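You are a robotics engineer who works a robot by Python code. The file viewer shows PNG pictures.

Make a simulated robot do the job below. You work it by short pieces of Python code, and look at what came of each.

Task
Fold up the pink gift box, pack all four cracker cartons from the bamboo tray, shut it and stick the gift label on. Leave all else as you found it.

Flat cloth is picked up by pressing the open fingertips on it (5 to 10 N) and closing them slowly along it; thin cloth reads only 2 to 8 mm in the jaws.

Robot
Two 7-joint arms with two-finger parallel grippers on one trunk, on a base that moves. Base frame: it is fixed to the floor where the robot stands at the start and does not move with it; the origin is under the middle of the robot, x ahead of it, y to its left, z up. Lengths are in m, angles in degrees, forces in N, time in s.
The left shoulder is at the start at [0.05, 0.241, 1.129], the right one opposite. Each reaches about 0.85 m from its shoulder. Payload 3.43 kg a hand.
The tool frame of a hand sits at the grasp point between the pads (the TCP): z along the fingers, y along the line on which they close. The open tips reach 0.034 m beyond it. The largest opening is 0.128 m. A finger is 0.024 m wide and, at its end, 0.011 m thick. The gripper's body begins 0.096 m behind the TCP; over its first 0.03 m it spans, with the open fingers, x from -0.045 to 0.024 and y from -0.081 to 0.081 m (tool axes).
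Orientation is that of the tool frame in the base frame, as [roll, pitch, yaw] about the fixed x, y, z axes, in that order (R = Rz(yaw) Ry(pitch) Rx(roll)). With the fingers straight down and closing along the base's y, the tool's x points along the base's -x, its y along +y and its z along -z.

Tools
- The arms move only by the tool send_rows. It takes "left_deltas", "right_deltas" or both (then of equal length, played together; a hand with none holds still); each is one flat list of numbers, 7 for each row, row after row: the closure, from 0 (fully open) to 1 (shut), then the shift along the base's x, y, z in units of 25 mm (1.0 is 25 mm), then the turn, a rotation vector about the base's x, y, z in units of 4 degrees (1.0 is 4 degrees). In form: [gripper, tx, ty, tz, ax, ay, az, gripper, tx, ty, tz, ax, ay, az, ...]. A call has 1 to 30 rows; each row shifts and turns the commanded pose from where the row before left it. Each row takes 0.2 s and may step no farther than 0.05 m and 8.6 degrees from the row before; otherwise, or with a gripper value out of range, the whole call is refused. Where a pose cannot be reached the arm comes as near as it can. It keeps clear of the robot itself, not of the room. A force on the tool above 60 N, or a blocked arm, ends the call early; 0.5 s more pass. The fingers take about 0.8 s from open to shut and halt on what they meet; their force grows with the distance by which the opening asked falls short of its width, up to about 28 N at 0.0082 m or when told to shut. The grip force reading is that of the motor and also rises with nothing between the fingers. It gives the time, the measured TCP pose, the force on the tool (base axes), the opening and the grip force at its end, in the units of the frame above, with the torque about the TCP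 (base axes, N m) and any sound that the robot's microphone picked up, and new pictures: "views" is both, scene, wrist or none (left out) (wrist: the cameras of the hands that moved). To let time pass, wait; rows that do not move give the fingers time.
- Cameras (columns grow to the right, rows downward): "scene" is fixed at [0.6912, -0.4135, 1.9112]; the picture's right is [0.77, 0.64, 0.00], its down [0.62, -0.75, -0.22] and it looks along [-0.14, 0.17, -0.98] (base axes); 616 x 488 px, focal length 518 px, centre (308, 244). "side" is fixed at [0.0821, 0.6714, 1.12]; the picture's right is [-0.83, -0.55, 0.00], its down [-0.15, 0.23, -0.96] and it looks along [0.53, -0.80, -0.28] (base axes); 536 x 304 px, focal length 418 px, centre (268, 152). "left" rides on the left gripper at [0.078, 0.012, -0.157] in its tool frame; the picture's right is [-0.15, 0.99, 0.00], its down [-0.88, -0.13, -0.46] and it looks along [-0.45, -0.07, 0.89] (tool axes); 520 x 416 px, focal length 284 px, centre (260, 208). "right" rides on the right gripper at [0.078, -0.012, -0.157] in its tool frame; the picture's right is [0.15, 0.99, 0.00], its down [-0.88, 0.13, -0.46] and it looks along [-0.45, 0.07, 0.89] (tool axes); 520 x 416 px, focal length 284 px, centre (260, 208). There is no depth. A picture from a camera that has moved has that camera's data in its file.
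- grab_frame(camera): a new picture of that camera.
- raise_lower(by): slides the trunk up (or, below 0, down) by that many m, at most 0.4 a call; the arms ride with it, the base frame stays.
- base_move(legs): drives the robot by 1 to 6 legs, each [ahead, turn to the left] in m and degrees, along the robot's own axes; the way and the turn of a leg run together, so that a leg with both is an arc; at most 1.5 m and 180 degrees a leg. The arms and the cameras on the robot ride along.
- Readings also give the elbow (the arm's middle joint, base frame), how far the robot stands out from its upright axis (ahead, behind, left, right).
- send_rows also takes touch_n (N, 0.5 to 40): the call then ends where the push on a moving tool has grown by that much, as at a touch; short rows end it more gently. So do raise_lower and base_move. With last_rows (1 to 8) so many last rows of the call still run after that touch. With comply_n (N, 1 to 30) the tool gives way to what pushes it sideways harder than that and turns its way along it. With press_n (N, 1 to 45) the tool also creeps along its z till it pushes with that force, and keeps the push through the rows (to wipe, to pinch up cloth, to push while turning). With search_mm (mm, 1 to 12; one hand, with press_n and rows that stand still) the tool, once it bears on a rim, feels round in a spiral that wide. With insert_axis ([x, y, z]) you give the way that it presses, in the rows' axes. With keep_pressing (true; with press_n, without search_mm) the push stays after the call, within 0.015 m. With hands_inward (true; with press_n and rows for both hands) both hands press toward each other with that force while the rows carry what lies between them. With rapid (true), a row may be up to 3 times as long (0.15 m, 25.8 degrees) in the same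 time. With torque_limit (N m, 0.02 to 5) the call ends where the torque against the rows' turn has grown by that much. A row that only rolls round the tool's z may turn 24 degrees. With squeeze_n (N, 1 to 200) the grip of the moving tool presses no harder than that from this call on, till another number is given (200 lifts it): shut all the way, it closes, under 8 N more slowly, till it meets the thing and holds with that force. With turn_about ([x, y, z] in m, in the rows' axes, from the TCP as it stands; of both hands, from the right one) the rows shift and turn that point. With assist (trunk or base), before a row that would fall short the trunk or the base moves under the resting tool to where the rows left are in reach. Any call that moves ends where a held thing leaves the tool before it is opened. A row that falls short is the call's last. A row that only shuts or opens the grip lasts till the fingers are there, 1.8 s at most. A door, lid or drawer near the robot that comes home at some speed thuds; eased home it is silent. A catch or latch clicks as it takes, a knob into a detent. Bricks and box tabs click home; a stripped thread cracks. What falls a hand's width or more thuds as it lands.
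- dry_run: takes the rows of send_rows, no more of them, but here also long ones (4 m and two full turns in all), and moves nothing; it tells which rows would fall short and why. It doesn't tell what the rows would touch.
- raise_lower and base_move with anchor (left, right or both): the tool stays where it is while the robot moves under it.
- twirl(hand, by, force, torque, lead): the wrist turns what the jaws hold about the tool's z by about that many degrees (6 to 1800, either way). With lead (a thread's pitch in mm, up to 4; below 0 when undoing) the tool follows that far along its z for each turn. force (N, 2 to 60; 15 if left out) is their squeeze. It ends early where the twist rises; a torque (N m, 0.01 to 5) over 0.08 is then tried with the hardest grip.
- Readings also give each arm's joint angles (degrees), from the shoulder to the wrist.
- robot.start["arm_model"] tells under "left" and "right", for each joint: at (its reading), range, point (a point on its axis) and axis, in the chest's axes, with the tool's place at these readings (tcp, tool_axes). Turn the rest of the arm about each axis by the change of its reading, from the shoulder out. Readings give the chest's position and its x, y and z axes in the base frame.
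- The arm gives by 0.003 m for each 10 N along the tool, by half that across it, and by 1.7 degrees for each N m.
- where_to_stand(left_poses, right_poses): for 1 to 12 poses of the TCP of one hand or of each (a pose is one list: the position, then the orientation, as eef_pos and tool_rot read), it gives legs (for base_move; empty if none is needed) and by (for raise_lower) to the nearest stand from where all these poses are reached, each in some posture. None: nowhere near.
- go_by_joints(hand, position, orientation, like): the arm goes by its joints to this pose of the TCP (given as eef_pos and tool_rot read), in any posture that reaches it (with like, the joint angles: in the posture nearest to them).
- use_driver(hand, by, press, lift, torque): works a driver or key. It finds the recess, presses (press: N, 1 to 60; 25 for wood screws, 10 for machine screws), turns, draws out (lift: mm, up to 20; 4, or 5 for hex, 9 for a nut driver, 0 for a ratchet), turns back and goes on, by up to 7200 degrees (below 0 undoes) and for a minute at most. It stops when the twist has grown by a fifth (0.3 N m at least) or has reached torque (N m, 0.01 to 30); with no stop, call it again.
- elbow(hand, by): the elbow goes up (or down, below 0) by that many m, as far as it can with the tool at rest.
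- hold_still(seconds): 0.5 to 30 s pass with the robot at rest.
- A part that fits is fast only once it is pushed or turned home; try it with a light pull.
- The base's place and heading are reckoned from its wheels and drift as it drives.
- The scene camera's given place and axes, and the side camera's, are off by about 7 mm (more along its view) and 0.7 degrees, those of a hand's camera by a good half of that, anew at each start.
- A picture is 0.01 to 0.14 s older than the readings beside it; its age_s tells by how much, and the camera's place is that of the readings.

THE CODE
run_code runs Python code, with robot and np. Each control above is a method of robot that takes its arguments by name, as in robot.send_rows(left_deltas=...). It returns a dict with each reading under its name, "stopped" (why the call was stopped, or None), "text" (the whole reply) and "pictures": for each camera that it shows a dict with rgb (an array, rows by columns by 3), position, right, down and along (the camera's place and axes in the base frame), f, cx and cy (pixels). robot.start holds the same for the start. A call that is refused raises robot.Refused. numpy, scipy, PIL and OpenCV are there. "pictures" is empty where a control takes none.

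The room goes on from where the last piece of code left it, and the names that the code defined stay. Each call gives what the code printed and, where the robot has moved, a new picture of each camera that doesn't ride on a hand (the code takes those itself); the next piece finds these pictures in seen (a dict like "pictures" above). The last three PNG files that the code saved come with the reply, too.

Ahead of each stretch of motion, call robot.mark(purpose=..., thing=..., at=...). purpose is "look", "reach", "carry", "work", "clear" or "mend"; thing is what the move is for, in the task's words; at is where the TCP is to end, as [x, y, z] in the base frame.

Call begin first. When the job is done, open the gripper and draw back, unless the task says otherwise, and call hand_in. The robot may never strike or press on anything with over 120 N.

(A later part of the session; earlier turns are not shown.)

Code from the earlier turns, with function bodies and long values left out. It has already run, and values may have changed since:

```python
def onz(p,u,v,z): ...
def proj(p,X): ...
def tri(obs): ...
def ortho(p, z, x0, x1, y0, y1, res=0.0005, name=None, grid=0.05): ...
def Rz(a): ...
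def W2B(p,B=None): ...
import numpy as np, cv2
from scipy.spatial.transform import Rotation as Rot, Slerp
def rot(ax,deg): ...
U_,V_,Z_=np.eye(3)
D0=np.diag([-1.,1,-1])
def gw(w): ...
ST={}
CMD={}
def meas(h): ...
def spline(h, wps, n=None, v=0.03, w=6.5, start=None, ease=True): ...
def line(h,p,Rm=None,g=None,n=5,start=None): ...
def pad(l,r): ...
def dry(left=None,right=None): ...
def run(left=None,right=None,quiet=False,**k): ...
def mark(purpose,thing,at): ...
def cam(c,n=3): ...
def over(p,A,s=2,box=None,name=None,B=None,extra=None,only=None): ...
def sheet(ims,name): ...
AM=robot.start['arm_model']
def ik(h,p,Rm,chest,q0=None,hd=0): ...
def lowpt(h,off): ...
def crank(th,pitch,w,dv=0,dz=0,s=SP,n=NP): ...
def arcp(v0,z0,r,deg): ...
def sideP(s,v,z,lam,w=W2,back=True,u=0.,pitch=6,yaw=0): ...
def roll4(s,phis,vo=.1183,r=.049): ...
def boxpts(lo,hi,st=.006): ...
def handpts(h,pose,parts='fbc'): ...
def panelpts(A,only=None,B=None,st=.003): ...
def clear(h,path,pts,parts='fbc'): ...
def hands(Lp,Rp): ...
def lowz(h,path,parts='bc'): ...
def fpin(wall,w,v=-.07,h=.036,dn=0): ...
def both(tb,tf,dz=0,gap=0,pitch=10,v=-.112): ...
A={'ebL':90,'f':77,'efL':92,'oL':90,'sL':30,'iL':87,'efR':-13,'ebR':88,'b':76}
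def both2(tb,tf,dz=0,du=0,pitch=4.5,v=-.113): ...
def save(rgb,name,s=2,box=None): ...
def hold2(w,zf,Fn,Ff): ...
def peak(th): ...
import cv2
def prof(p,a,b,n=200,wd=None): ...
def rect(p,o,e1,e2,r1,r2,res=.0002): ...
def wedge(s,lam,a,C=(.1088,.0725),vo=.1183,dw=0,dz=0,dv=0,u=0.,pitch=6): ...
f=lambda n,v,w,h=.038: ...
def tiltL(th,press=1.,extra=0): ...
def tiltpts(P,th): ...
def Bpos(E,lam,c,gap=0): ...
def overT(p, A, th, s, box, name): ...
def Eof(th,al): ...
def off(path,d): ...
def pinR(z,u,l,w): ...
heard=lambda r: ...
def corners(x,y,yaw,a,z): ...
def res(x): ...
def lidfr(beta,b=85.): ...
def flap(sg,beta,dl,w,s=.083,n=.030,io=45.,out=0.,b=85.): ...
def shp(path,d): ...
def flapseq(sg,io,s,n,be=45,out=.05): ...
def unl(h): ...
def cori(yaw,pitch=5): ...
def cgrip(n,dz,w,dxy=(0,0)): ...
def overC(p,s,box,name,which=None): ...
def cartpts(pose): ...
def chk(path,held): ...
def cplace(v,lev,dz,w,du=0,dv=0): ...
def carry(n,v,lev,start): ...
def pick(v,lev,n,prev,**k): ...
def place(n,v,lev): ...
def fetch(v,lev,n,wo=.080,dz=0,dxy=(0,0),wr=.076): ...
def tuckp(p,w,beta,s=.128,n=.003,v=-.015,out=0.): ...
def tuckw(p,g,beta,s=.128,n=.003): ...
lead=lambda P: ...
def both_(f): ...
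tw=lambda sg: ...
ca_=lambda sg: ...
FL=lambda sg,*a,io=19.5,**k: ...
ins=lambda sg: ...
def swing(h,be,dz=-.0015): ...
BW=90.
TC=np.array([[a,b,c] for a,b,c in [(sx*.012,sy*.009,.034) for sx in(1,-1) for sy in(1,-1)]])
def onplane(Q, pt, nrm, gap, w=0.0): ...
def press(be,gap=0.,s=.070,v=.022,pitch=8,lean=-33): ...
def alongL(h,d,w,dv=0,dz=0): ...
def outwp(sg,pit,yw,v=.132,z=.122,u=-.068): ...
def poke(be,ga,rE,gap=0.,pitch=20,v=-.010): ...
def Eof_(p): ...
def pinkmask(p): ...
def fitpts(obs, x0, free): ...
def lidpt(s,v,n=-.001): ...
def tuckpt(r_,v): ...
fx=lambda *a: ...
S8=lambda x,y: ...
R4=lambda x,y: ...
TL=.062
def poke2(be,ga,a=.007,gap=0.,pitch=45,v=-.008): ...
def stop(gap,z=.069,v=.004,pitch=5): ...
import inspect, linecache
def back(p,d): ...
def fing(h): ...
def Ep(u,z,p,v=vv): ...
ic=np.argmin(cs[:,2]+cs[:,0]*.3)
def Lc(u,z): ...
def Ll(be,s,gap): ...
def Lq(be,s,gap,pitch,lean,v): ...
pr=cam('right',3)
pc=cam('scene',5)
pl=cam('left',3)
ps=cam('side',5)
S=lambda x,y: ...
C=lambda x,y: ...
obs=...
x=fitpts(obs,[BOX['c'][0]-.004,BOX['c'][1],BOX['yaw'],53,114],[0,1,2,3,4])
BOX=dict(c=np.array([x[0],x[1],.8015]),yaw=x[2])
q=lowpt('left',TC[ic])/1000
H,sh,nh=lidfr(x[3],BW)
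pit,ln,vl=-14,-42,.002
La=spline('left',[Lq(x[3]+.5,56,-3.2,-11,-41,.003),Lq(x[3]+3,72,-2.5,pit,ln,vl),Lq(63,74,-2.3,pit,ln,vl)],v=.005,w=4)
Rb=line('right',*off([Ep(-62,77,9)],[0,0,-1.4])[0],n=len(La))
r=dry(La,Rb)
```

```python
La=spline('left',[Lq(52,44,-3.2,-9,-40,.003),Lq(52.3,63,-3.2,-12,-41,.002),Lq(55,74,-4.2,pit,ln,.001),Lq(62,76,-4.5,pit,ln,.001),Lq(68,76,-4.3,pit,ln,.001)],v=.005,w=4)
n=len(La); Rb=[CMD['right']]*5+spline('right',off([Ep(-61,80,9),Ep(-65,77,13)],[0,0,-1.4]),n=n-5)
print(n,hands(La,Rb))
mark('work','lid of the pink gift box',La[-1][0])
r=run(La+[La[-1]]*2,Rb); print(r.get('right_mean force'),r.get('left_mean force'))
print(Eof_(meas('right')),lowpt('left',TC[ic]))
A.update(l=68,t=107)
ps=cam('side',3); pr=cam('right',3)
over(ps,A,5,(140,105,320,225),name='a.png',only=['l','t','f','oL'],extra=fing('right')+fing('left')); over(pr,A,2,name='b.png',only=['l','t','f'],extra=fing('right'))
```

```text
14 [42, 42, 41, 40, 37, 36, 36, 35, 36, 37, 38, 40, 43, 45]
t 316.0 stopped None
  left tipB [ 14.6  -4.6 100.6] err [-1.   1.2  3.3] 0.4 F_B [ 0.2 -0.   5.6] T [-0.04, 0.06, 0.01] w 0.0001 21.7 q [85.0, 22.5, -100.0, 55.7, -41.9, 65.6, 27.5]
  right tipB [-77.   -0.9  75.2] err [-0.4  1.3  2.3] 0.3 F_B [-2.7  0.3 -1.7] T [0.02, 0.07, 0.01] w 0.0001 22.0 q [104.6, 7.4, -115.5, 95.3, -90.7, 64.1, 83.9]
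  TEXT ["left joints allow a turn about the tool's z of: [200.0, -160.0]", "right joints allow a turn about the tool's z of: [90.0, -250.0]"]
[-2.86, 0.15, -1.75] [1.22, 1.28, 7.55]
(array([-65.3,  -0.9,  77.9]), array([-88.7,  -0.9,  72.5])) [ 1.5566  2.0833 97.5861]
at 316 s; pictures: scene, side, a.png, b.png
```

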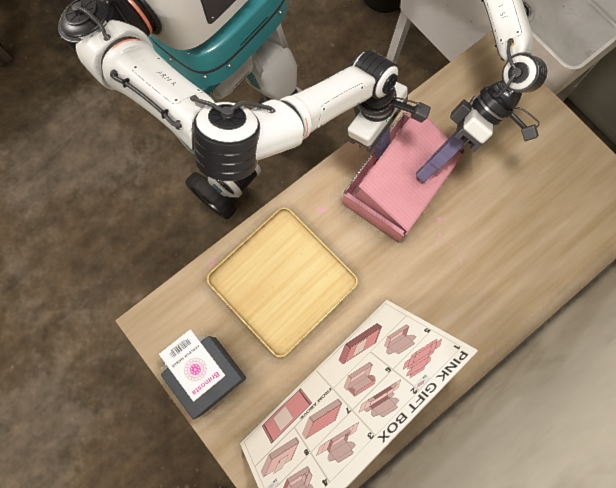

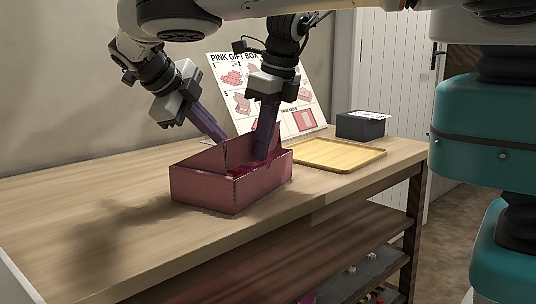

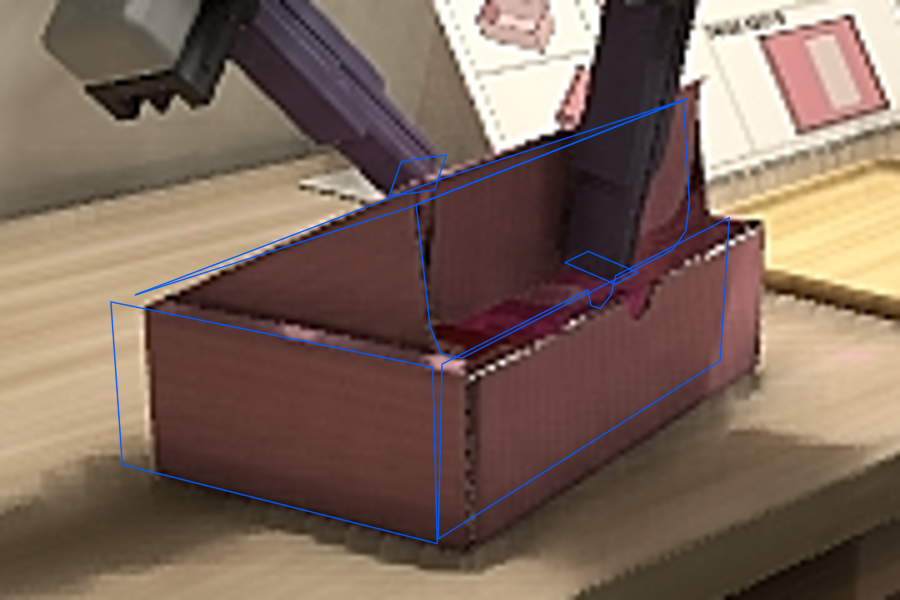

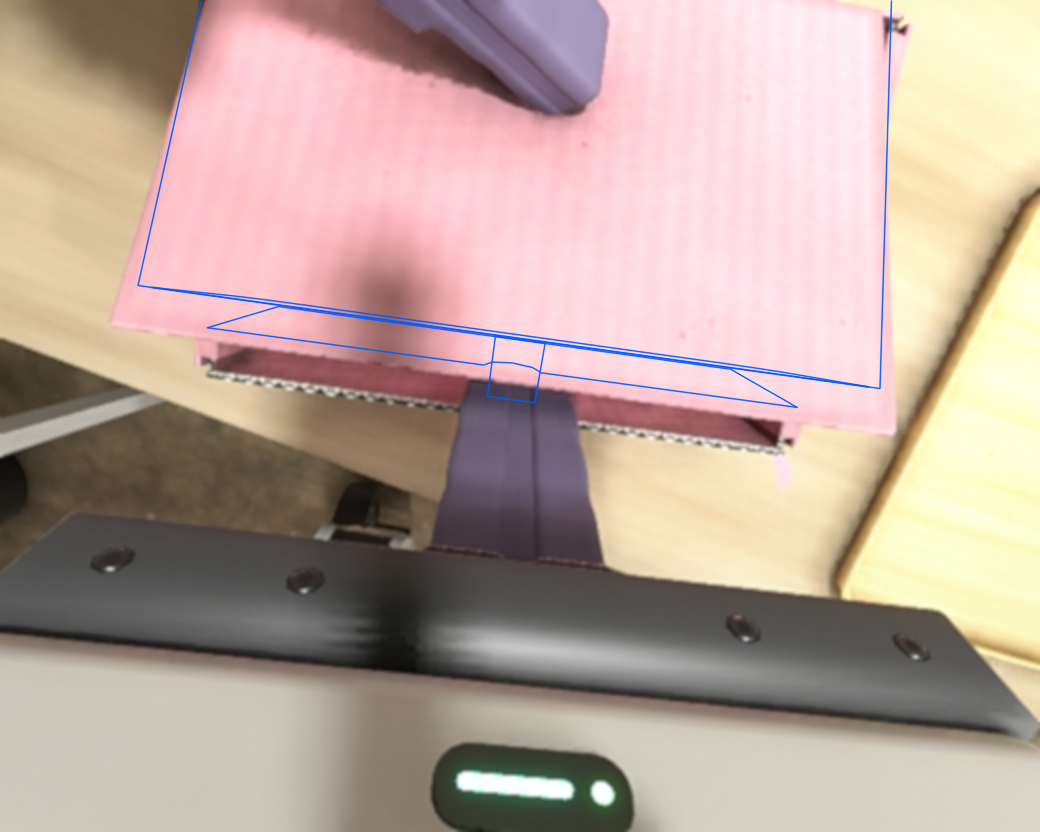

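```python
pc=cam('scene',5); pl=cam('left',3); ps=cam('side',5)
S=lambda x,y:(140+x/5,105+y/5)
obs=[(pr,lidpt(.1445,.1045),(112/2,323/2),1),(pr,lidpt(.1445,-.1045),(894/2,434/2),1),
     (pr,fx(-79,112,69),(208/2,374/2),1),(pr,fx(-79,-112,69),(782/2,449/2),1),
     (ps,fx(-76,116,0),S(467,551),1),(ps,fx(76,116,0),S(156,473),1),(ps,lidpt(.1445,.1045),S(425,180),1),(ps,lidpt(.1445,-.1045),S(704,79),1)]
x=fitpts(obs,[BOX['c'][0]-.015,BOX['c'][1],BOX['yaw'],63,120],[0,1,2,3]); print(x,np.degrees(x[2]))
BOX=dict(c=np.array([x[0],x[1],.8015]),yaw=x[2]); A.update(l=x[3],t=121,f=87)
over(ps,A,8,(195,110,305,200),name='a.png',only=['l','t','f'],extra=fing('right')); save(ps['rgb'],'b.png',8,(195,110,305,200))
sheet([over(pc,A,5,(330,100,490,260),only=['l','t','sR','oR','f'])],'c.png')
q=lowpt('left',TC[ic])/1000; H,sh,nh=lidfr(x[3],BW)
print(Eof_(meas('right')),q,(q-H)@sh,(q-H)@-nh,tuckpt(TL,0)(x[3],121))
```

```text
res [-0.7  0.8  0.1  0.1 -0.2 -1.8  0.9 -0.1  0.6  0.6 -1.  -0.1  1.3  0.
  1.  -0.5]
[  0.5966   0.0164   0.0652  63.5344 120.    ] 3.737049238086575
(array([-50.1,  -1. ,  77.9]), array([-73.5,  -1.1,  72.5])) [0.0167 0.0024 0.0976] 0.06412557624746369 0.00028804962418280084 [-0.0505  0.      0.0713]
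at 316 s; pictures: a.png, b.png, c.png
```

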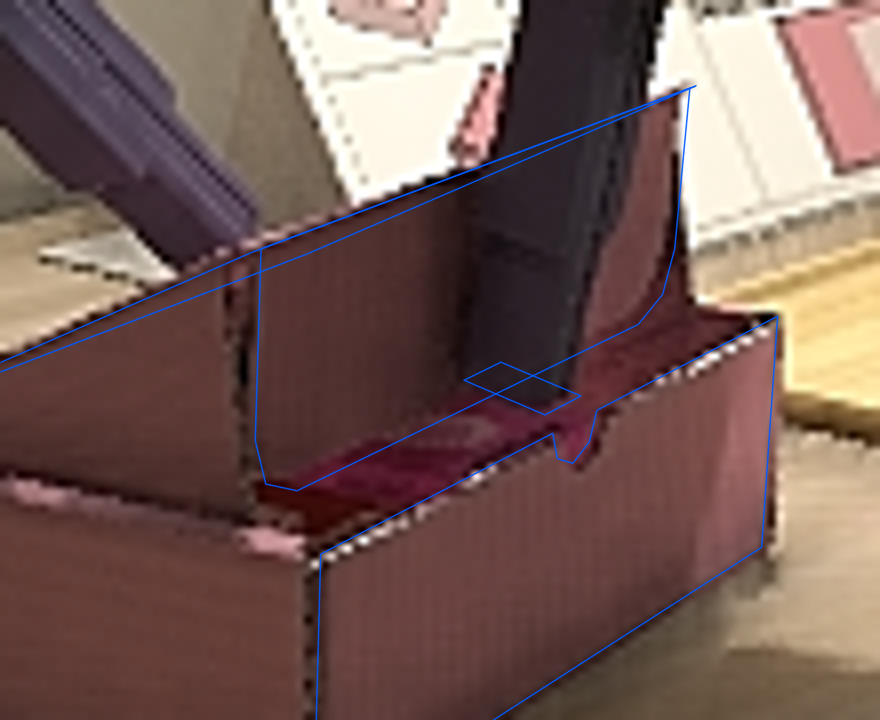

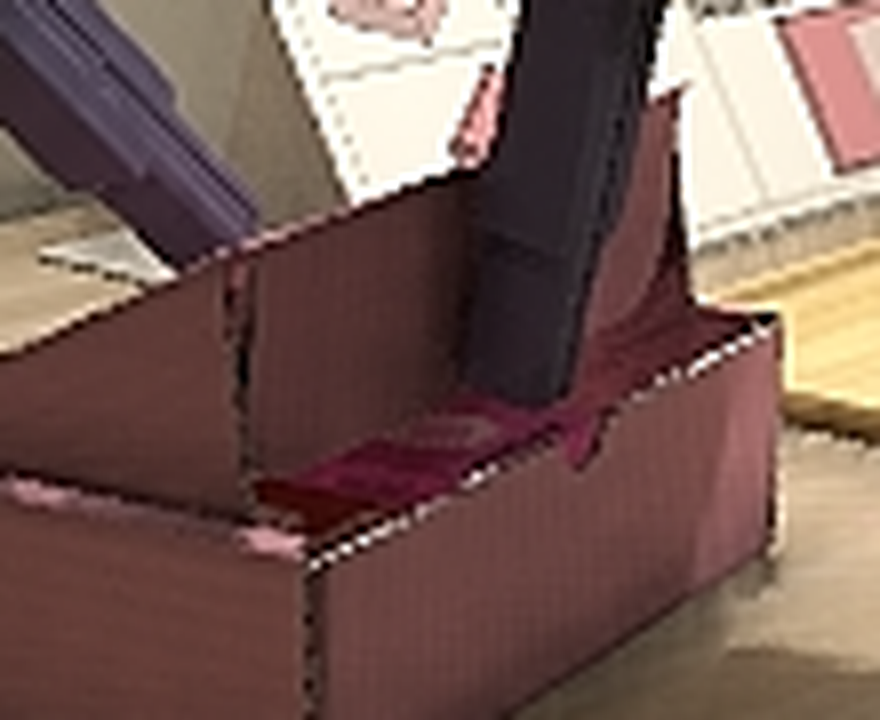

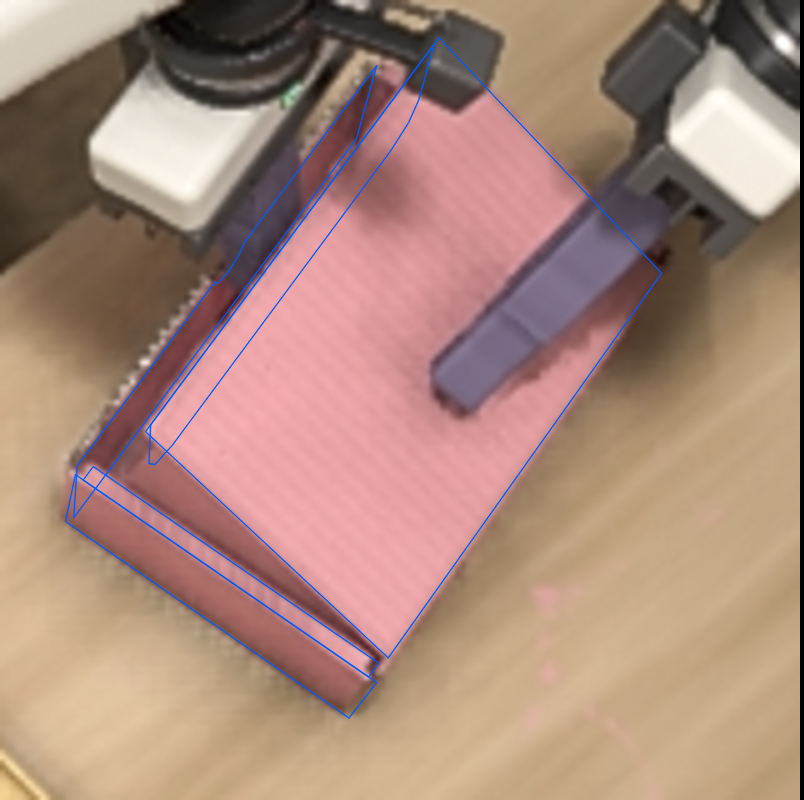

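```python
La=spline('left',[Lq(67,64,-5,-14,-42,.001),Lq(70,64,-4.6,-12,-42,.001),Lq(74,64,-4.4,-8,-41,.001)],n=9)
Rb=spline('right',off([Ep(-56,78,13),Ep(-64,79,15),Ep(-74,81,18),Ep(-88,86,22)],[0,0,-1.4]),n=11)
for l,p in zip(pad(La,Rb)[0],Rb):
    q=W2B(l[0]+l[1]@TC[ic])*1000; print(round(np.degrees(np.arctan2(74-q[0],q[2]+3.6-68.75)),1),Eof_(p)[0])
print(hands(La,Rb))
mark('work','lid of the pink gift box',La[-1][0])
r=run(La,Rb+[Rb[-1]]); print(r.get('right_mean force'),r.get('left_mean force'))
print(Eof_(meas('right')),lowpt('left',TC[ic]))
A.update(l=74,t=96)
ps=cam('side',3); pr=cam('right',3)
over(ps,A,5,(140,105,320,225),name='a.png',only=['l','f','oL'],extra=fing('right')+fing('left')); over(pr,A,2,name='b.png',only=['l','f'],extra=fing('right'))
```

```text
64.8 [-52.   -2.1  76.1]
66.8 [-55.   -2.   76.5]
68.4 [-58.8  -2.   77. ]
69.6 [-63.3  -2.   77.5]
70.8 [-67.3  -2.   78.2]
71.8 [-71.   -2.   78.9]
72.7 [-74.8  -2.   79.8]
73.4 [-78.5  -2.   80.9]
73.9 [-82.   -2.   82.1]
73.9 [-85.2  -2.   83.4]
73.9 [-88.   -2.   84.6]
[46, 48, 52, 57, 62, 67, 72, 77, 82, 88, 94]
t 318.6 stopped None
  left tipB [25.9 -5.  90.9] err [1.4 1.1 3.3] 0.5 F_B [0.6 0.7 6.3] T [-0.03, 0.09, -0.04] w 0.0001 22.3 q [85.9, 26.2, -101.7, 65.2, -46.4, 57.4, 28.8]
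  right tipB [-98.5  -0.6  81.1] err [0.5 1.4 1. ] 0.1 F_B [-1.1 -0.   1. ] T [0.04, -0.04, -0.04] w 0.0001 22.9 q [108.7, 7.0, -117.7, 111.4, -104.7, 64.2, 105.3]
  TEXT ["left joints allow a turn about the tool's z of: [210.0, -170.0]", "right joints allow a turn about the tool's z of: [70.0, -280.0]"]
None None
(array([-87.4,  -0.7,  85.6]), array([-109.6,   -0.6,   76.6])) [13.159   1.7518 86.6195]
at 319 s; pictures: scene, side, a.png, b.png
```

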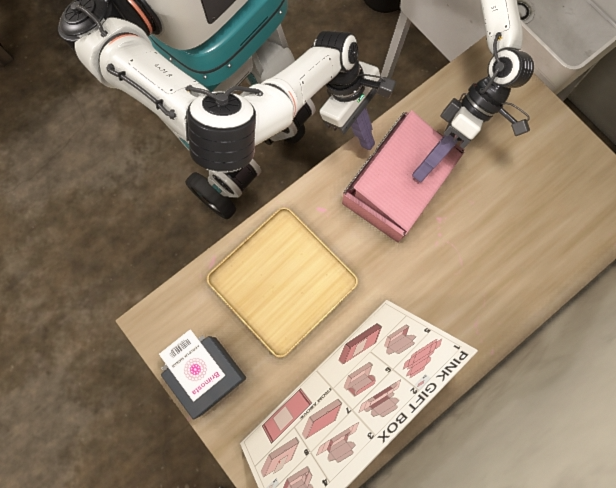

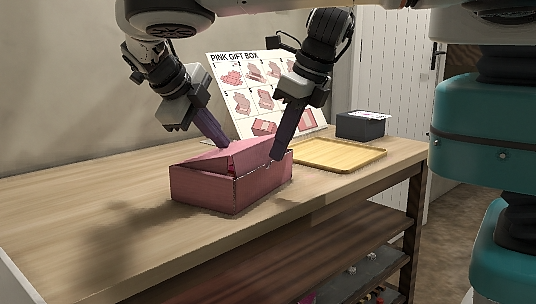

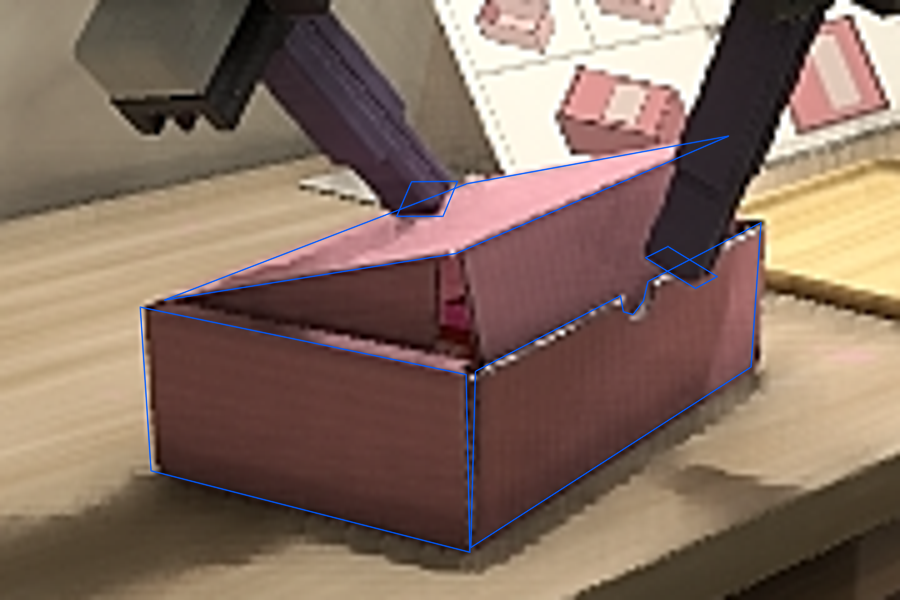

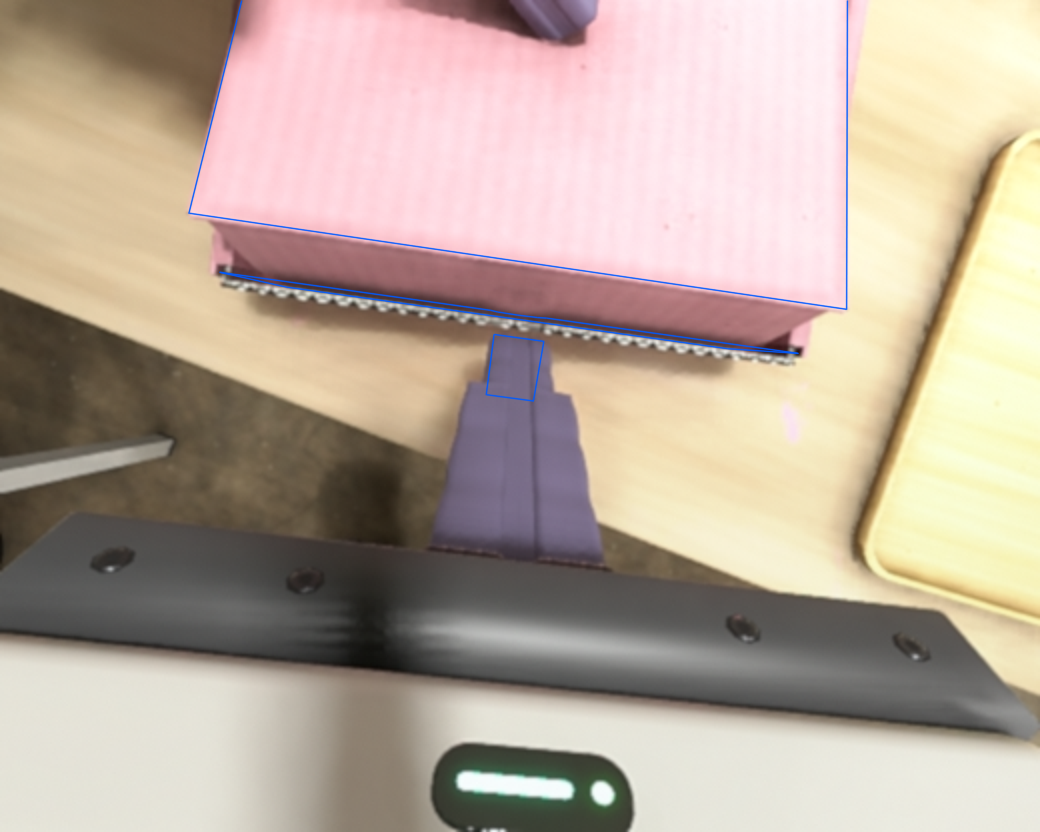

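```python
pc=cam('scene',8); ps=cam('side',8); pl=cam('left',5)
save(pc['rgb'],'a.png',9,(150,320,255,425)); save(ps['rgb'],'b.png',14,(328,100,400,150)); save(pl['rgb'],'c.png',2)
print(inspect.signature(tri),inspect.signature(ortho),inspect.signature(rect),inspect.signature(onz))
print(ST['chest_position'] if 'chest_position' in ST else [k for k in ST])
```

```text
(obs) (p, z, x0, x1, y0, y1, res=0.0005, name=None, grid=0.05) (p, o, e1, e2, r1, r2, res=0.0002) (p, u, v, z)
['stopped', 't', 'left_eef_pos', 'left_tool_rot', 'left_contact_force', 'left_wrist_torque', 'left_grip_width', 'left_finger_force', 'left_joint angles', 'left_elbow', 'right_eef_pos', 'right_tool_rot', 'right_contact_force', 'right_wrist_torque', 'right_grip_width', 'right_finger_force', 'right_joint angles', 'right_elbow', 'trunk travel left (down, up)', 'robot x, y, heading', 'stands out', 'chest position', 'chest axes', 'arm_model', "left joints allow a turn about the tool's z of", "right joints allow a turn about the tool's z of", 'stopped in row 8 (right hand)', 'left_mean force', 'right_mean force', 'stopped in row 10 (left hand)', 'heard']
at 319 s; pictures: a.png, b.png, c.png
```

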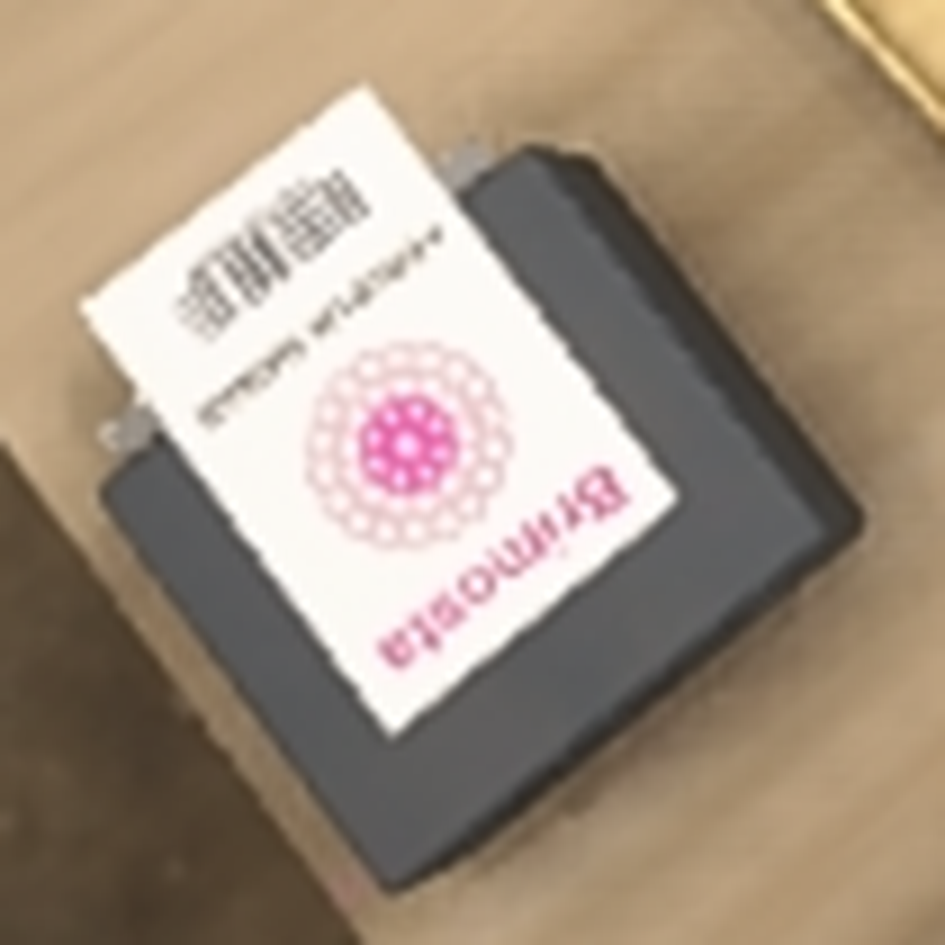

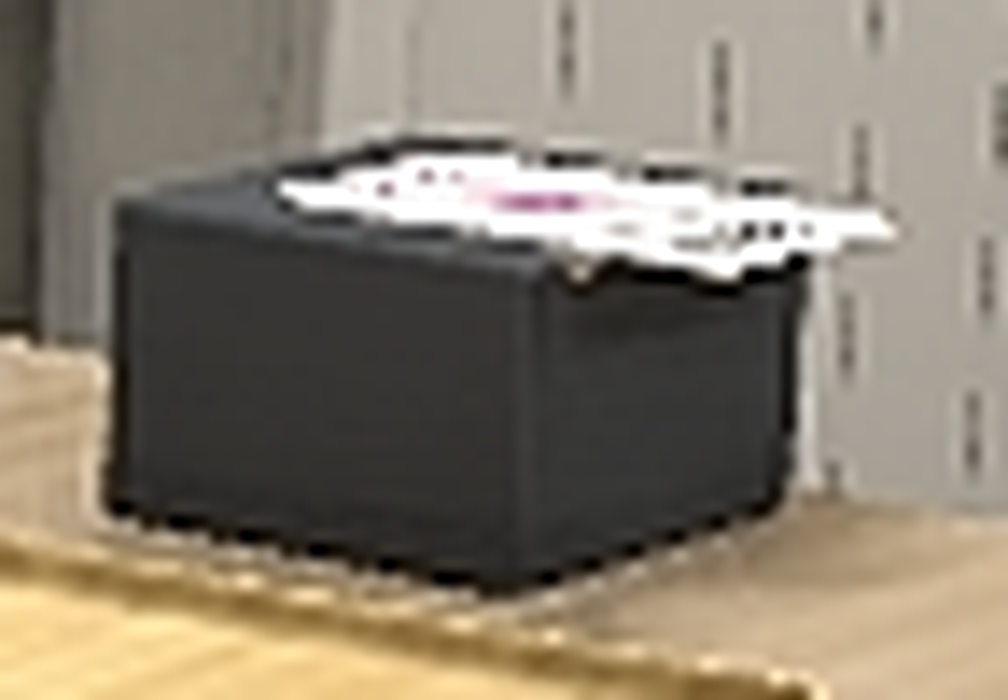

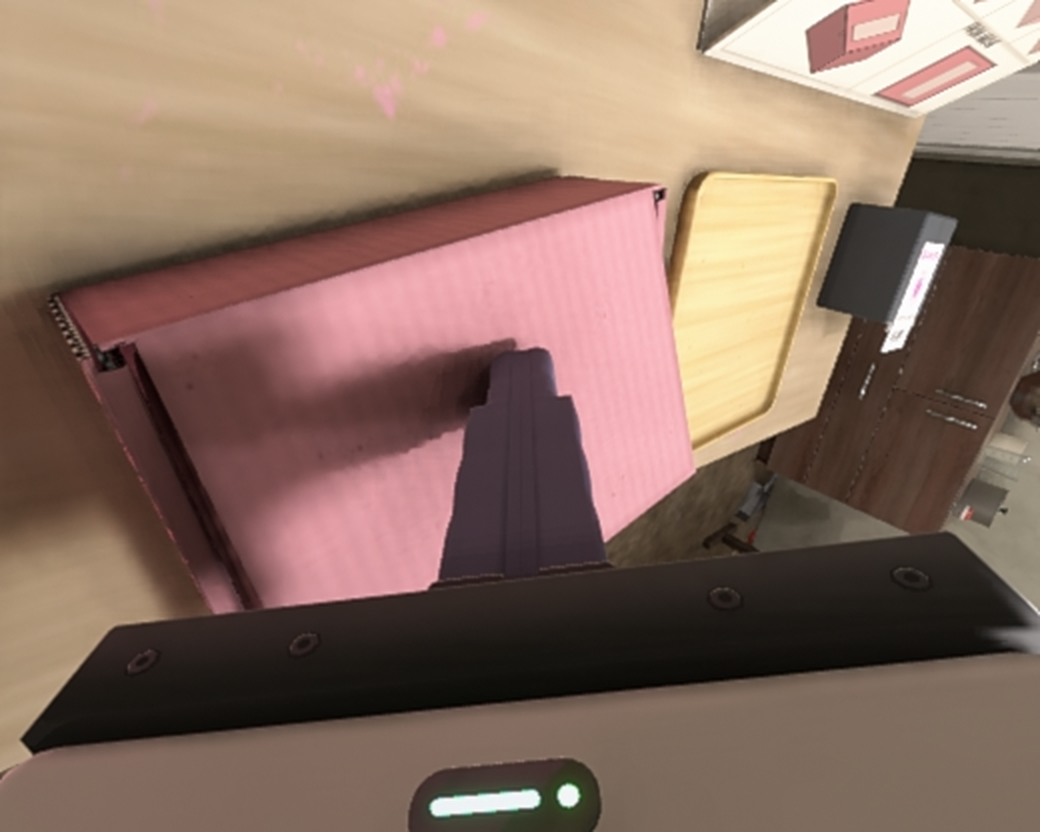

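```python
C=lambda x,y:(150+x/9,320+y/9); S=lambda x,y:(328+x/14,100+y/14)
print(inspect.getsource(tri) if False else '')
def tri2(obs):
    Am=np.zeros((3,3)); b=np.zeros(3)
    for p,(u,v) in obs:
        d=p['along']+p['right']*(u-p['cx'])/p['f']+p['down']*(v-p['cy'])/p['f']; d/=np.linalg.norm(d); M=np.eye(3)-np.outer(d,d); Am+=M; b+=M@p['position']
    X=np.linalg.solve(Am,b); return X,[np.round(proj(p,X)-np.array(px),1) for p,px in obs]
LC=[]
for a,b in[((362,84),(728,280)),((80,302),(897,232)),((392,738),(445,155)),((680,495),(272,188))]:
    X,e=tri2([(pc,C(*a)),(ps,S(*b))]); LC.append(X); print(X.round(4),e)
LC=np.array(LC); print([np.linalg.norm(LC[i]-LC[(i+1)%4]).round(4) for i in range(4)])
for a,b in[((535,145),(535,268)),((597,160),(510,600)),((866,520),(100,515)),((470,145),(578,275))]:
    X,e=tri2([(pc,C(*a)),(ps,S(*b))]); print(X.round(4),e)
for a in[(100,492),(392,893),(830,535),(535,145),(470,143),(100,432),(113,452)]: print(onz(pc,*C(*a),.880).round(4))
save(pc['rgb'],'a.png',8,(240,375,350,470))
print(ST['chest position'],ST['trunk travel left (down, up)'],ST['robot x, y, heading'],ST['stands out'])
```

```text
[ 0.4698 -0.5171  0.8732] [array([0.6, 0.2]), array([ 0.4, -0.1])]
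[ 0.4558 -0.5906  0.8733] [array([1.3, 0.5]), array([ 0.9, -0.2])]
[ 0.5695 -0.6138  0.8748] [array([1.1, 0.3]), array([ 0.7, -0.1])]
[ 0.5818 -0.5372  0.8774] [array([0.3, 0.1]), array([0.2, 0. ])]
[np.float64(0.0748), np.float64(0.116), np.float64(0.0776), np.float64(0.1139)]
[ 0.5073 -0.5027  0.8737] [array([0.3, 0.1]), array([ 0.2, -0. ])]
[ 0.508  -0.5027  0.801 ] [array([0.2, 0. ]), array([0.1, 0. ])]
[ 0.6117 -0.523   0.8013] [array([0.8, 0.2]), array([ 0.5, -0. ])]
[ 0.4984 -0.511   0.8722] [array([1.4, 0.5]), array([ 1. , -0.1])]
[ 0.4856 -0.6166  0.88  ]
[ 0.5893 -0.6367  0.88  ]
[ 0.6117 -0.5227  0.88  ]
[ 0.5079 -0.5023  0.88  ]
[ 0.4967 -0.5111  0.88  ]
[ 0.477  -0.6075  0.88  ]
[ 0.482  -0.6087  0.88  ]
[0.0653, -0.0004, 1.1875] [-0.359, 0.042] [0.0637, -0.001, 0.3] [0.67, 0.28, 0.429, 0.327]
at 319 s; pictures: a.png
```

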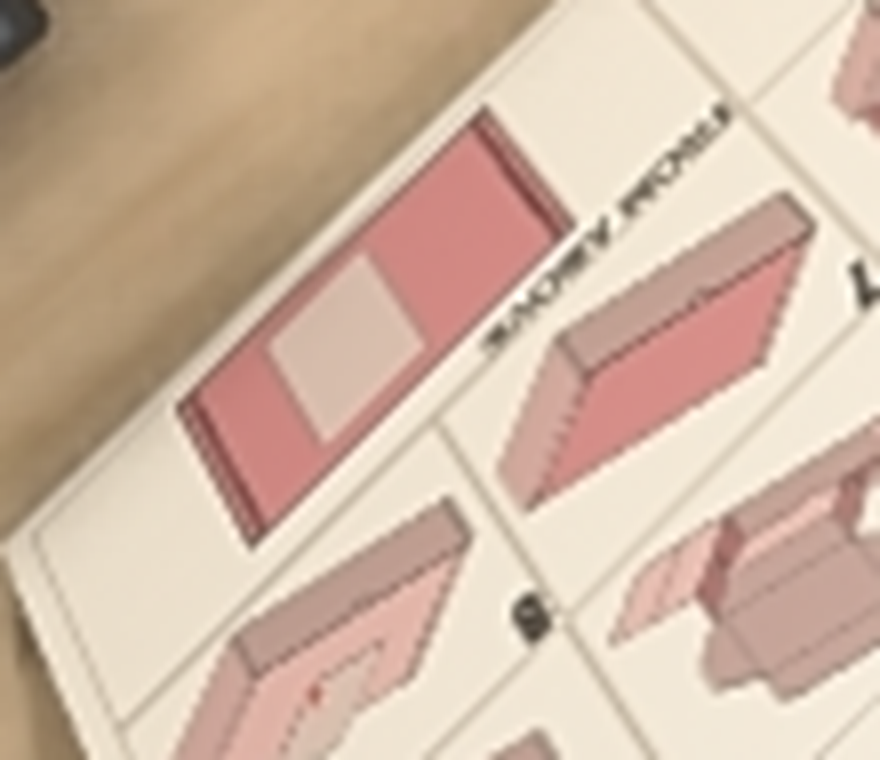

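```python
Hm=cv2.getPerspectiveTransform(np.float32([(486,105),(577,228),(252,548),(176,405)]),np.float32([(-76,117),(76,117),(76,-117),(-76,-117)]))
print(cv2.perspectiveTransform(np.float32([[(364,252),(427,345),(324,445),(267,346)]]),Hm).round(1))
LN=(LC[0]+LC[1])/2; LF=(LC[2]+LC[3])/2; LN[2]=LF[2]=.874; la=(LF-LN)/np.linalg.norm(LF-LN); lyaw=np.degrees(np.arctan2(la[1],la[0])); print(LN,lyaw,np.degrees(np.arctan2(*(LC[0]-LC[1])[[1,0]]))-90)
def Qlab(yaw,pitch,spin): return rot(Z_,yaw)@rot(V_,-pitch)@rot(Z_,spin)@D0
print(np.array(AM['right']['range']))
ch=np.array(ST['chest position'])
for spin in(90,270):
  print('spin',spin,'tool x',Qlab(0,70,spin)[:,0].round(2))
  for pitch in(50,60,70,78):
    Q=Qlab(lyaw,pitch,spin); p=LN+la*.016-Q[:,2]*.034
    best=min((ik('right',p,Q,ch,q0) for q0 in([105,7,-117,110,-105,64,15],[60,-30,-60,120,-120,60,0],[40,-30,-30,120,0,-40,0],[60,-40,-60,120,60,-40,120],[60,-40,-60,120,60,-40,-120])),key=lambda o:o[1]-o[2]*.05)
    print(pitch,best[0].round(0),round(best[1],1),round(best[2],1))
```

```text
[[[-54.4  14.9]
  [ 55.3  16.2]
  [ 54.5 -57.8]
  [-54.5 -57.5]]]
[ 0.4628 -0.5538  0.874 ] -10.854647619650931 -10.76112462233047
[[ -66.  170.]
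 [ -23.  147.]
 [-147.  147.]
 [   2.  144.]
 [-164.  164.]
 [-115.  115.]
 [-172.  172.]]
spin 90 tool x [-0. -1. -0.]
50 [ -22.   27.   47.  118.   49.  -67. -103.] 0.0 26.0
60 [ -25.   19.   48.  117.   54.  -54. -113.] 0.0 26.6
70 [ 11. 103. -77. 114. -64. -51.  70.] 0.0 29.9
78 [-25.   9.  49. 110. -99.  36.  32.] 0.0 32.0
spin 270 tool x [0. 1. 0.]
50 [-20.  25.  48. 118.  48. -69.  75.] 0.0 26.0
60 [-21.  16.  50. 117.  53. -58.  63.] 0.0 26.6
70 [-21.   9.  52. 114.  64. -48.  47.] 0.0 29.9
78 [   7.   98.  -76.  110.  -69.  -62. -108.] 0.0 34.3
at 319 s; pictures: none, as the robot has not moved
```

```python
def T_(pt,yaw,pitch,spin,w): Q=Qlab(yaw,pitch,spin); return (np.array(pt,float)-Q[:,2]*.034,Q,gw(w))
byaw=np.degrees(BOX['yaw'])
for pitch in(55,65,72,80):
    g=T_(LN+la*.016,lyaw,pitch,90,.03)
    wp=[T_([.46,-.06,.93],0,32,160,.0),T_([.42,-.30,.95],-6,pitch*.75,120,.02),back(g,.05),g,(g[0]+[0,0,.08],g[1],1),T_([.52,-.3,.97],-4,pitch,90,0),T_([.56,0,.95],byaw,pitch,90,0),T_([.555,-.007,.882],byaw,pitch,90,0)]
    path=spline('right',wp,n=30,ease=False); print(pitch,end=' '); r=dry(right=path)
```

```text
55 DRY right hand would fall short: row 4, 5, 6, 7, 8, 9, 10, 11, 12, 13, 14, 15, 16, 17, 18, 19, 20, 21, 22, 23, 24, 25, 26, 27, 28, 29, 30 (row 4: joint 4 at its end (1 is at the shoulder); short by 0.007 m and 1.0 degrees; another posture of the arm reaches the last pose; with assist the robot looks for a place from which the rows are in reach)
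65 DRY right hand would fall short: row 4, 5, 6, 7, 8, 9, 10, 11, 12, 13, 14, 15, 16, 17, 18, 19, 20, 21, 22, 23, 24, 25, 26, 27, 28, 29, 30 (row 4: joint 4 at its end (1 is at the shoulder); short by 0.012 m and 2.0 degrees; another posture of the arm reaches the last pose; with assist the robot looks for a place from which the rows are in reach)
72 DRY right hand would fall short: row 4, 5, 6, 7, 8, 9, 10, 11, 12, 13, 14, 15, 16, 17, 18, 19, 20, 21, 22, 23, 24, 25, 26, 27, 28, 29, 30 (row 4: joint 4 at its end (1 is at the shoulder); short by 0.016 m and 4.0 degrees; another posture of the arm reaches the last pose; with assist the robot looks for a place from which the rows are in reach)
80 DRY right hand would fall short: row 4, 5, 6, 7, 8, 9, 10, 11, 12, 13, 14, 15, 16, 17, 18, 19, 20, 21, 22, 23, 24, 25, 26, 27, 28, 29, 30 (row 4: joint 4 at its end (1 is at the shoulder); short by 0.019 m and 4.0 degrees; another posture of the arm reaches the last pose; with assist the robot looks for a place from which the rows are in reach)
at 319 s; pictures: scene, side
```

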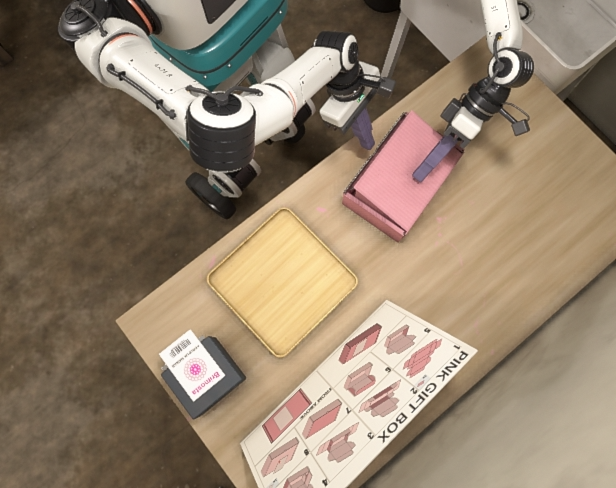

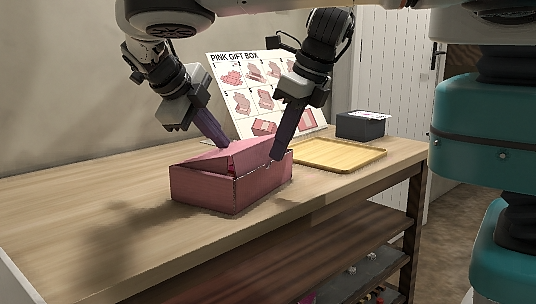

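```python
import time
def fkJ(h,q):
    m=AM[h]; Rm=np.eye(3); t=np.zeros(3); P=[];Ax=[]
    for i in range(7):
        p=np.array(m['point'][i]); a=np.array(m['axis'][i]); P.append(Rm@p+t); Ax.append(Rm@a); Q=Rot.from_rotvec(a*np.radians(q[i]-m['at'][i])).as_matrix(); t=t+Rm@(p-Q@p); Rm=Rm@Q
    e=Rm@np.array(m['tcp'])+t; P=np.array(P); Ax=np.array(Ax)
    return e,Rm@np.array(m['tool_axes']).T,np.vstack([np.cross(Ax,e-P).T,Ax.T*.2]),P
def track(h,path,q,stands,it=3):
    lo,hi=np.array(AM[h]['range']).T; q=np.array(q,float); out=[]
    for (p,Q,g),(ch,hd) in zip(path,stands):
        Hh=Rz(np.radians(hd)); p=(p-ch)@Hh; Q=Hh.T@Q
        for k in range(it+1):
            e,R_,J,P=fkJ(h,q); er=np.r_[p-e,Rot.from_matrix(Q@R_.T).as_rotvec()*.2]
            Jp=J.T@np.linalg.inv(J@J.T+1e-5*np.eye(6)); z=-((q-(lo+hi)/2)/((hi-lo)/2))**7*.15 if k<it-1 else np.zeros(7)
            q=np.clip(q+np.degrees(Jp@er+(np.eye(7)-Jp@J)@z),lo,hi)
        out.append((q.copy(),np.linalg.norm(er)*1000,min((q-lo).min(),(hi-q).min()),P[3]@Hh.T+ch))
    return out
qR=ST['right_joint angles']; pitch=68
g=T_(LN+la*.016,lyaw,pitch,90,.03); t0=time.time()
for bx,hd,dz in[(-.12,0,0),(-.2,0,0),(-.28,0,0),(-.2,0,-.12),(-.28,0,-.12),(-.2,0,-.22),(-.2,-20,0),(-.2,-20,-.12),(-.12,-25,0),(-.28,-20,-.12)]:
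    c2=ch+[bx,0,dz]; Hh=Rz(np.radians(hd)); s0=(c2+Hh@(CMD['right'][0]+[0,0,.03-dz]-ch),Hh@CMD['right'][1],1.)
    p0=line('right',s0[0],s0[1],n=4,start=(c2+Hh@(CMD['right'][0]-ch),s0[1],1.))
    p1=spline('right',[T_([.42,-.30,.95],-6,pitch*.7,125,.02),back(g,.05),g],n=16,start=s0,ease=False)
    p2=spline('right',[(g[0]+[0,0,.08],g[1],1),T_([.54,-.3,.97],-4,pitch,90,0),T_([.56,0,.95],byaw,pitch,90,0),T_([.555,-.007,.882],byaw,pitch,90,0)],n=20,start=g,ease=False)
    o=track('right',p0+p1+p2,qR,[(c2,hd)]*40); qs=np.array([a[0] for a in o])
    print(bx,hd,dz,'err',round(max(a[1] for a in o),1),'margin',round(min(a[2] for a in o[4:])),'step',np.abs(np.diff(qs,axis=0)).max().round(),qs[19].round(),qs[-1].round(),o[19][3].round(2))
print(time.time()-t0)
```

```text
-0.12 0 0 err 199.8 margin 0 step 38.0 [ 150.  128. -147.  105. -158.   20.  126.] [  62.   20.  -96.  104. -164.   78.  172.] [-0.08 -0.5   1.02]
-0.2 0 0 err 104.2 margin 0 step 55.0 [  11.   74.  -34.   90. -164.   19.  172.] [  65.   15.  -93.   84. -164.   65.  172.] [-0.04 -0.54  1.11]
-0.28 0 0 err 70.9 margin 0 step 28.0 [  32.   58.  -41.   69. -163.   15.  143.] [  69.    5.  -94.   58. -164.   48.  172.] [-0.06 -0.5   1.05]
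-0.2 0 -0.12 err 35.2 margin 0 step 20.0 [ 104.   87. -122.   99. -164.   22.  172.] [  76.   16.  -88.   92. -164.   72.  172.] [-0.05 -0.55  1.07]
-0.28 0 -0.12 err 18.7 margin 0 step 15.0 [  81.   73.  -95.   82. -155.   20.  160.] [  78.    9.  -87.   69. -164.   58.  169.] [-0.06 -0.53  1.05]
-0.2 0 -0.22 err 0.0 margin 4 step 9.0 [ 112.   90. -110.  102. -132.   32.  136.] [  87.   16.  -83.   94. -159.   77.  168.] [-0.07 -0.55  0.97]
-0.2 -20 0 err 63.8 margin 0 step 12.0 [  49.   42.  -59.   68. -157.   16.  133.] [  68.  -15. -102.   56. -164.   47.  172.] [-0.06 -0.49  1.04]
-0.2 -20 -0.12 err 16.4 margin 0 step 11.0 [  74.   53.  -83.   81. -147.   24.  143.] [  78.  -11.  -91.   67. -164.   56.  169.] [-0.06 -0.53  1.01]
-0.12 -25 0 err 92.0 margin 0 step 14.0 [  40.   47.  -53.   82. -159.   19.  131.] [  66.  -11. -103.   77. -164.   60.  172.] [-0.06 -0.5   1.02]
-0.28 -20 -0.12 err 81.3 margin 0 step 15.0 [  80.   36.  -90.   55. -130.   16.  130.] [  82.  -23.  -97.   28. -153.   34.  161.] [-0.06 -0.49  1.02]
1.5517170429229736
at 319 s; pictures: none, as the robot has not moved
```

```python
SP=270
for pitch in(62,70):
  g=T_(LN+la*.016,lyaw,pitch,SP,.03)
  for bx,hd,dz in[(-.1,0,0),(-.15,0,-.12),(-.2,0,-.12),(-.12,0,-.2),(-.16,0,-.2),(-.2,0,-.2),(-.16,0,-.28),(-.15,-15,-.2),(-.2,-15,-.2)]:
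    c2=ch+[bx,0,dz]; Hh=Rz(np.radians(hd)); s0=(c2+Hh@(CMD['right'][0]+[0,0,.03-dz]-ch),Hh@CMD['right'][1],1.)
    p0=line('right',s0[0],s0[1],n=4,start=(c2+Hh@(CMD['right'][0]-ch),s0[1],1.))
    p1=spline('right',[T_([.42,-.30,.95],-6,pitch*.7,235,.02),back(g,.05),g],n=16,start=s0,ease=False)
    p2=spline('right',[(g[0]+[0,0,.08],g[1],1),T_([.54,-.3,.97],-4,pitch,SP,0),T_([.56,0,.95],byaw,pitch,SP,0),T_([.555,-.007,.882],byaw,pitch,SP,0)],n=20,start=g,ease=False)
    o=track('right',p0+p1+p2,qR,[(c2,hd)]*40); qs=np.array([a[0] for a in o])
    print(pitch,bx,hd,dz,'err',round(max(a[1] for a in o),1),'margin',round(min(a[2] for a in o[4:])),'step',np.abs(np.diff(qs,axis=0)).max().round(),qs[19].round(),qs[-1].round(),o[19][3].round(2))
```

```text
62 -0.1 0 0 err 94.9 margin 0 step 16.0 [ 135.  112. -147.  107. -164.   20.  -28.] [  89.    9. -123.  102. -164.   77.   30.] [-0.05 -0.53  1.1 ]
62 -0.15 0 -0.12 err 0.0 margin 12 step 12.0 [ 111.   97. -121.  107. -141.   28.  -37.] [  97.   15. -109.  101. -151.   73.   12.] [-0.05 -0.55  1.05]
62 -0.2 0 -0.12 err 0.0 margin 14 step 12.0 [ 104.   86. -117.   98. -141.   26.  -32.] [  96.   13. -108.   90. -150.   66.    6.] [-0.05 -0.55  1.07]
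62 -0.12 0 -0.2 err 0.0 margin 13 step 13.0 [ 118.  104. -111.  114. -122.   42.  -58.] [ 108.   17. -105.  108. -140.   78.    9.] [-0.05 -0.55  0.95]
62 -0.16 0 -0.2 err 0.0 margin 20 step 12.0 [ 115.   96. -110.  107. -123.   39.  -53.] [ 106.   16. -104.  100. -141.   73.    4.] [-0.05 -0.55  0.98]
62 -0.2 0 -0.2 err 0.0 margin 24 step 11.0 [ 112.   88. -110.   99. -123.   36.  -51.] [ 104.   14. -104.   90. -140.   67.   -1.] [-0.05 -0.55  0.99]
62 -0.16 0 -0.28 err 0.0 margin 22 step 11.0 [ 121.   93. -103.  104. -113.   51.  -62.] [ 114.   17. -100.   97. -130.   73.   -3.] [-0.04 -0.55  0.91]
62 -0.15 -15 -0.2 err 0.0 margin 20 step 11.0 [ 105.   70. -106.   97. -123.   33.  -46.] [ 106.   -2. -103.   86. -138.   63.   -0.] [-0.05 -0.55  1.01]
62 -0.2 -15 -0.2 err 0.0 margin 15 step 11.0 [ 103.   60. -106.   86. -120.   31.  -48.] [ 103.   -7. -104.   72. -135.   56.   -7.] [-0.05 -0.54  1.02]
70 -0.1 0 0 err 288.7 margin 0 step 69.0 [ 147.  131. -147.  106. -158.   17.  -57.] [  95.   -1. -138.  101. -164.   81.   48.] [-0.08 -0.48  1.01]
70 -0.15 0 -0.12 err 7.6 margin 0 step 16.0 [ 126.  101. -140.  108. -164.   23.  -19.] [  98.   13. -116.  103. -161.   76.   22.] [-0.06 -0.55  1.03]
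70 -0.2 0 -0.12 err 46.0 margin 0 step 22.0 [ 107.   87. -126.  100. -164.   22.    1.] [  95.   12. -114.   92. -162.   68.   17.] [-0.05 -0.55  1.07]
70 -0.12 0 -0.2 err 0.0 margin 7 step 13.0 [ 120.  108. -117.  116. -136.   33.  -49.] [ 107.   16. -109.  112. -151.   81.   17.] [-0.07 -0.54  0.94]
70 -0.16 0 -0.2 err 0.0 margin 12 step 12.0 [ 116.   99. -117.  110. -140.   30.  -40.] [ 105.   16. -108.  103. -152.   75.   13.] [-0.07 -0.55  0.97]
70 -0.2 0 -0.2 err 0.0 margin 12 step 12.0 [ 111.   91. -115.  103. -143.   28.  -34.] [ 103.   15. -108.   94. -152.   69.    9.] [-0.07 -0.55  0.98]
70 -0.16 0 -0.28 err 0.0 margin 22 step 11.0 [ 120.   97. -106.  109. -123.   41.  -55.] [ 112.   17. -103.  102. -142.   75.    5.] [-0.06 -0.55  0.89]
70 -0.15 -15 -0.2 err 0.0 margin 13 step 13.0 [ 102.   72. -108.  100. -146.   26.  -26.] [ 104.   -2. -106.   90. -151.   66.   10.] [-0.07 -0.55  1.  ]
70 -0.2 -15 -0.2 err 0.0 margin 15 step 12.0 [  99.   63. -106.   90. -144.   24.  -26.] [ 102.   -6. -107.   77. -149.   57.    4.] [-0.07 -0.55  1.01]
at 319 s; pictures: none, as the robot has not moved
```

```python
La=spline('left',[Lq(80,65,-4.6,-3,-39,.001),Lq(87,66,-4.8,3,-37,.001),Lq(92.5,66,-5.2,6,-36,.001)],v=.003,w=3)
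print(len(La))
mark('work','lid of the pink gift box',La[-1][0])
r=run(La+[La[-1]]*3); print(r.get('left_mean force'),r.get('heard'))
print(lowpt('left',TC[ic]))
A.update(l=90,t=88)
ps=cam('side',3); pr=cam('right',3)
save(ps['rgb'],'a.png',6,(150,115,310,225)); over(pr,A,2,name='b.png',only=['l','f'],extra=fing('right')); over(ps,A,6,(150,115,310,225),name='c.png',only=['l','f','oL'])
```

```text
10
t 321.3 stopped None
  left tipB [20.9 -6.  73.4] err [1.1 0.7 4.9] 0.7 F_B [-0.2  2.4  8.1] T [-0.06, 0.05, -0.01] w 0.0001 21.7 q [91.2, 30.1, -110.0, 82.6, -61.6, 39.7, 38.6]
  TEXT ["left joints allow a turn about the tool's z of: [210.0, -170.0]"]
[0.13, 2.32, 8.21] None
[ 9.5201  1.1841 66.7559]
at 321 s; pictures: scene, side, a.png, b.png, c.png
```

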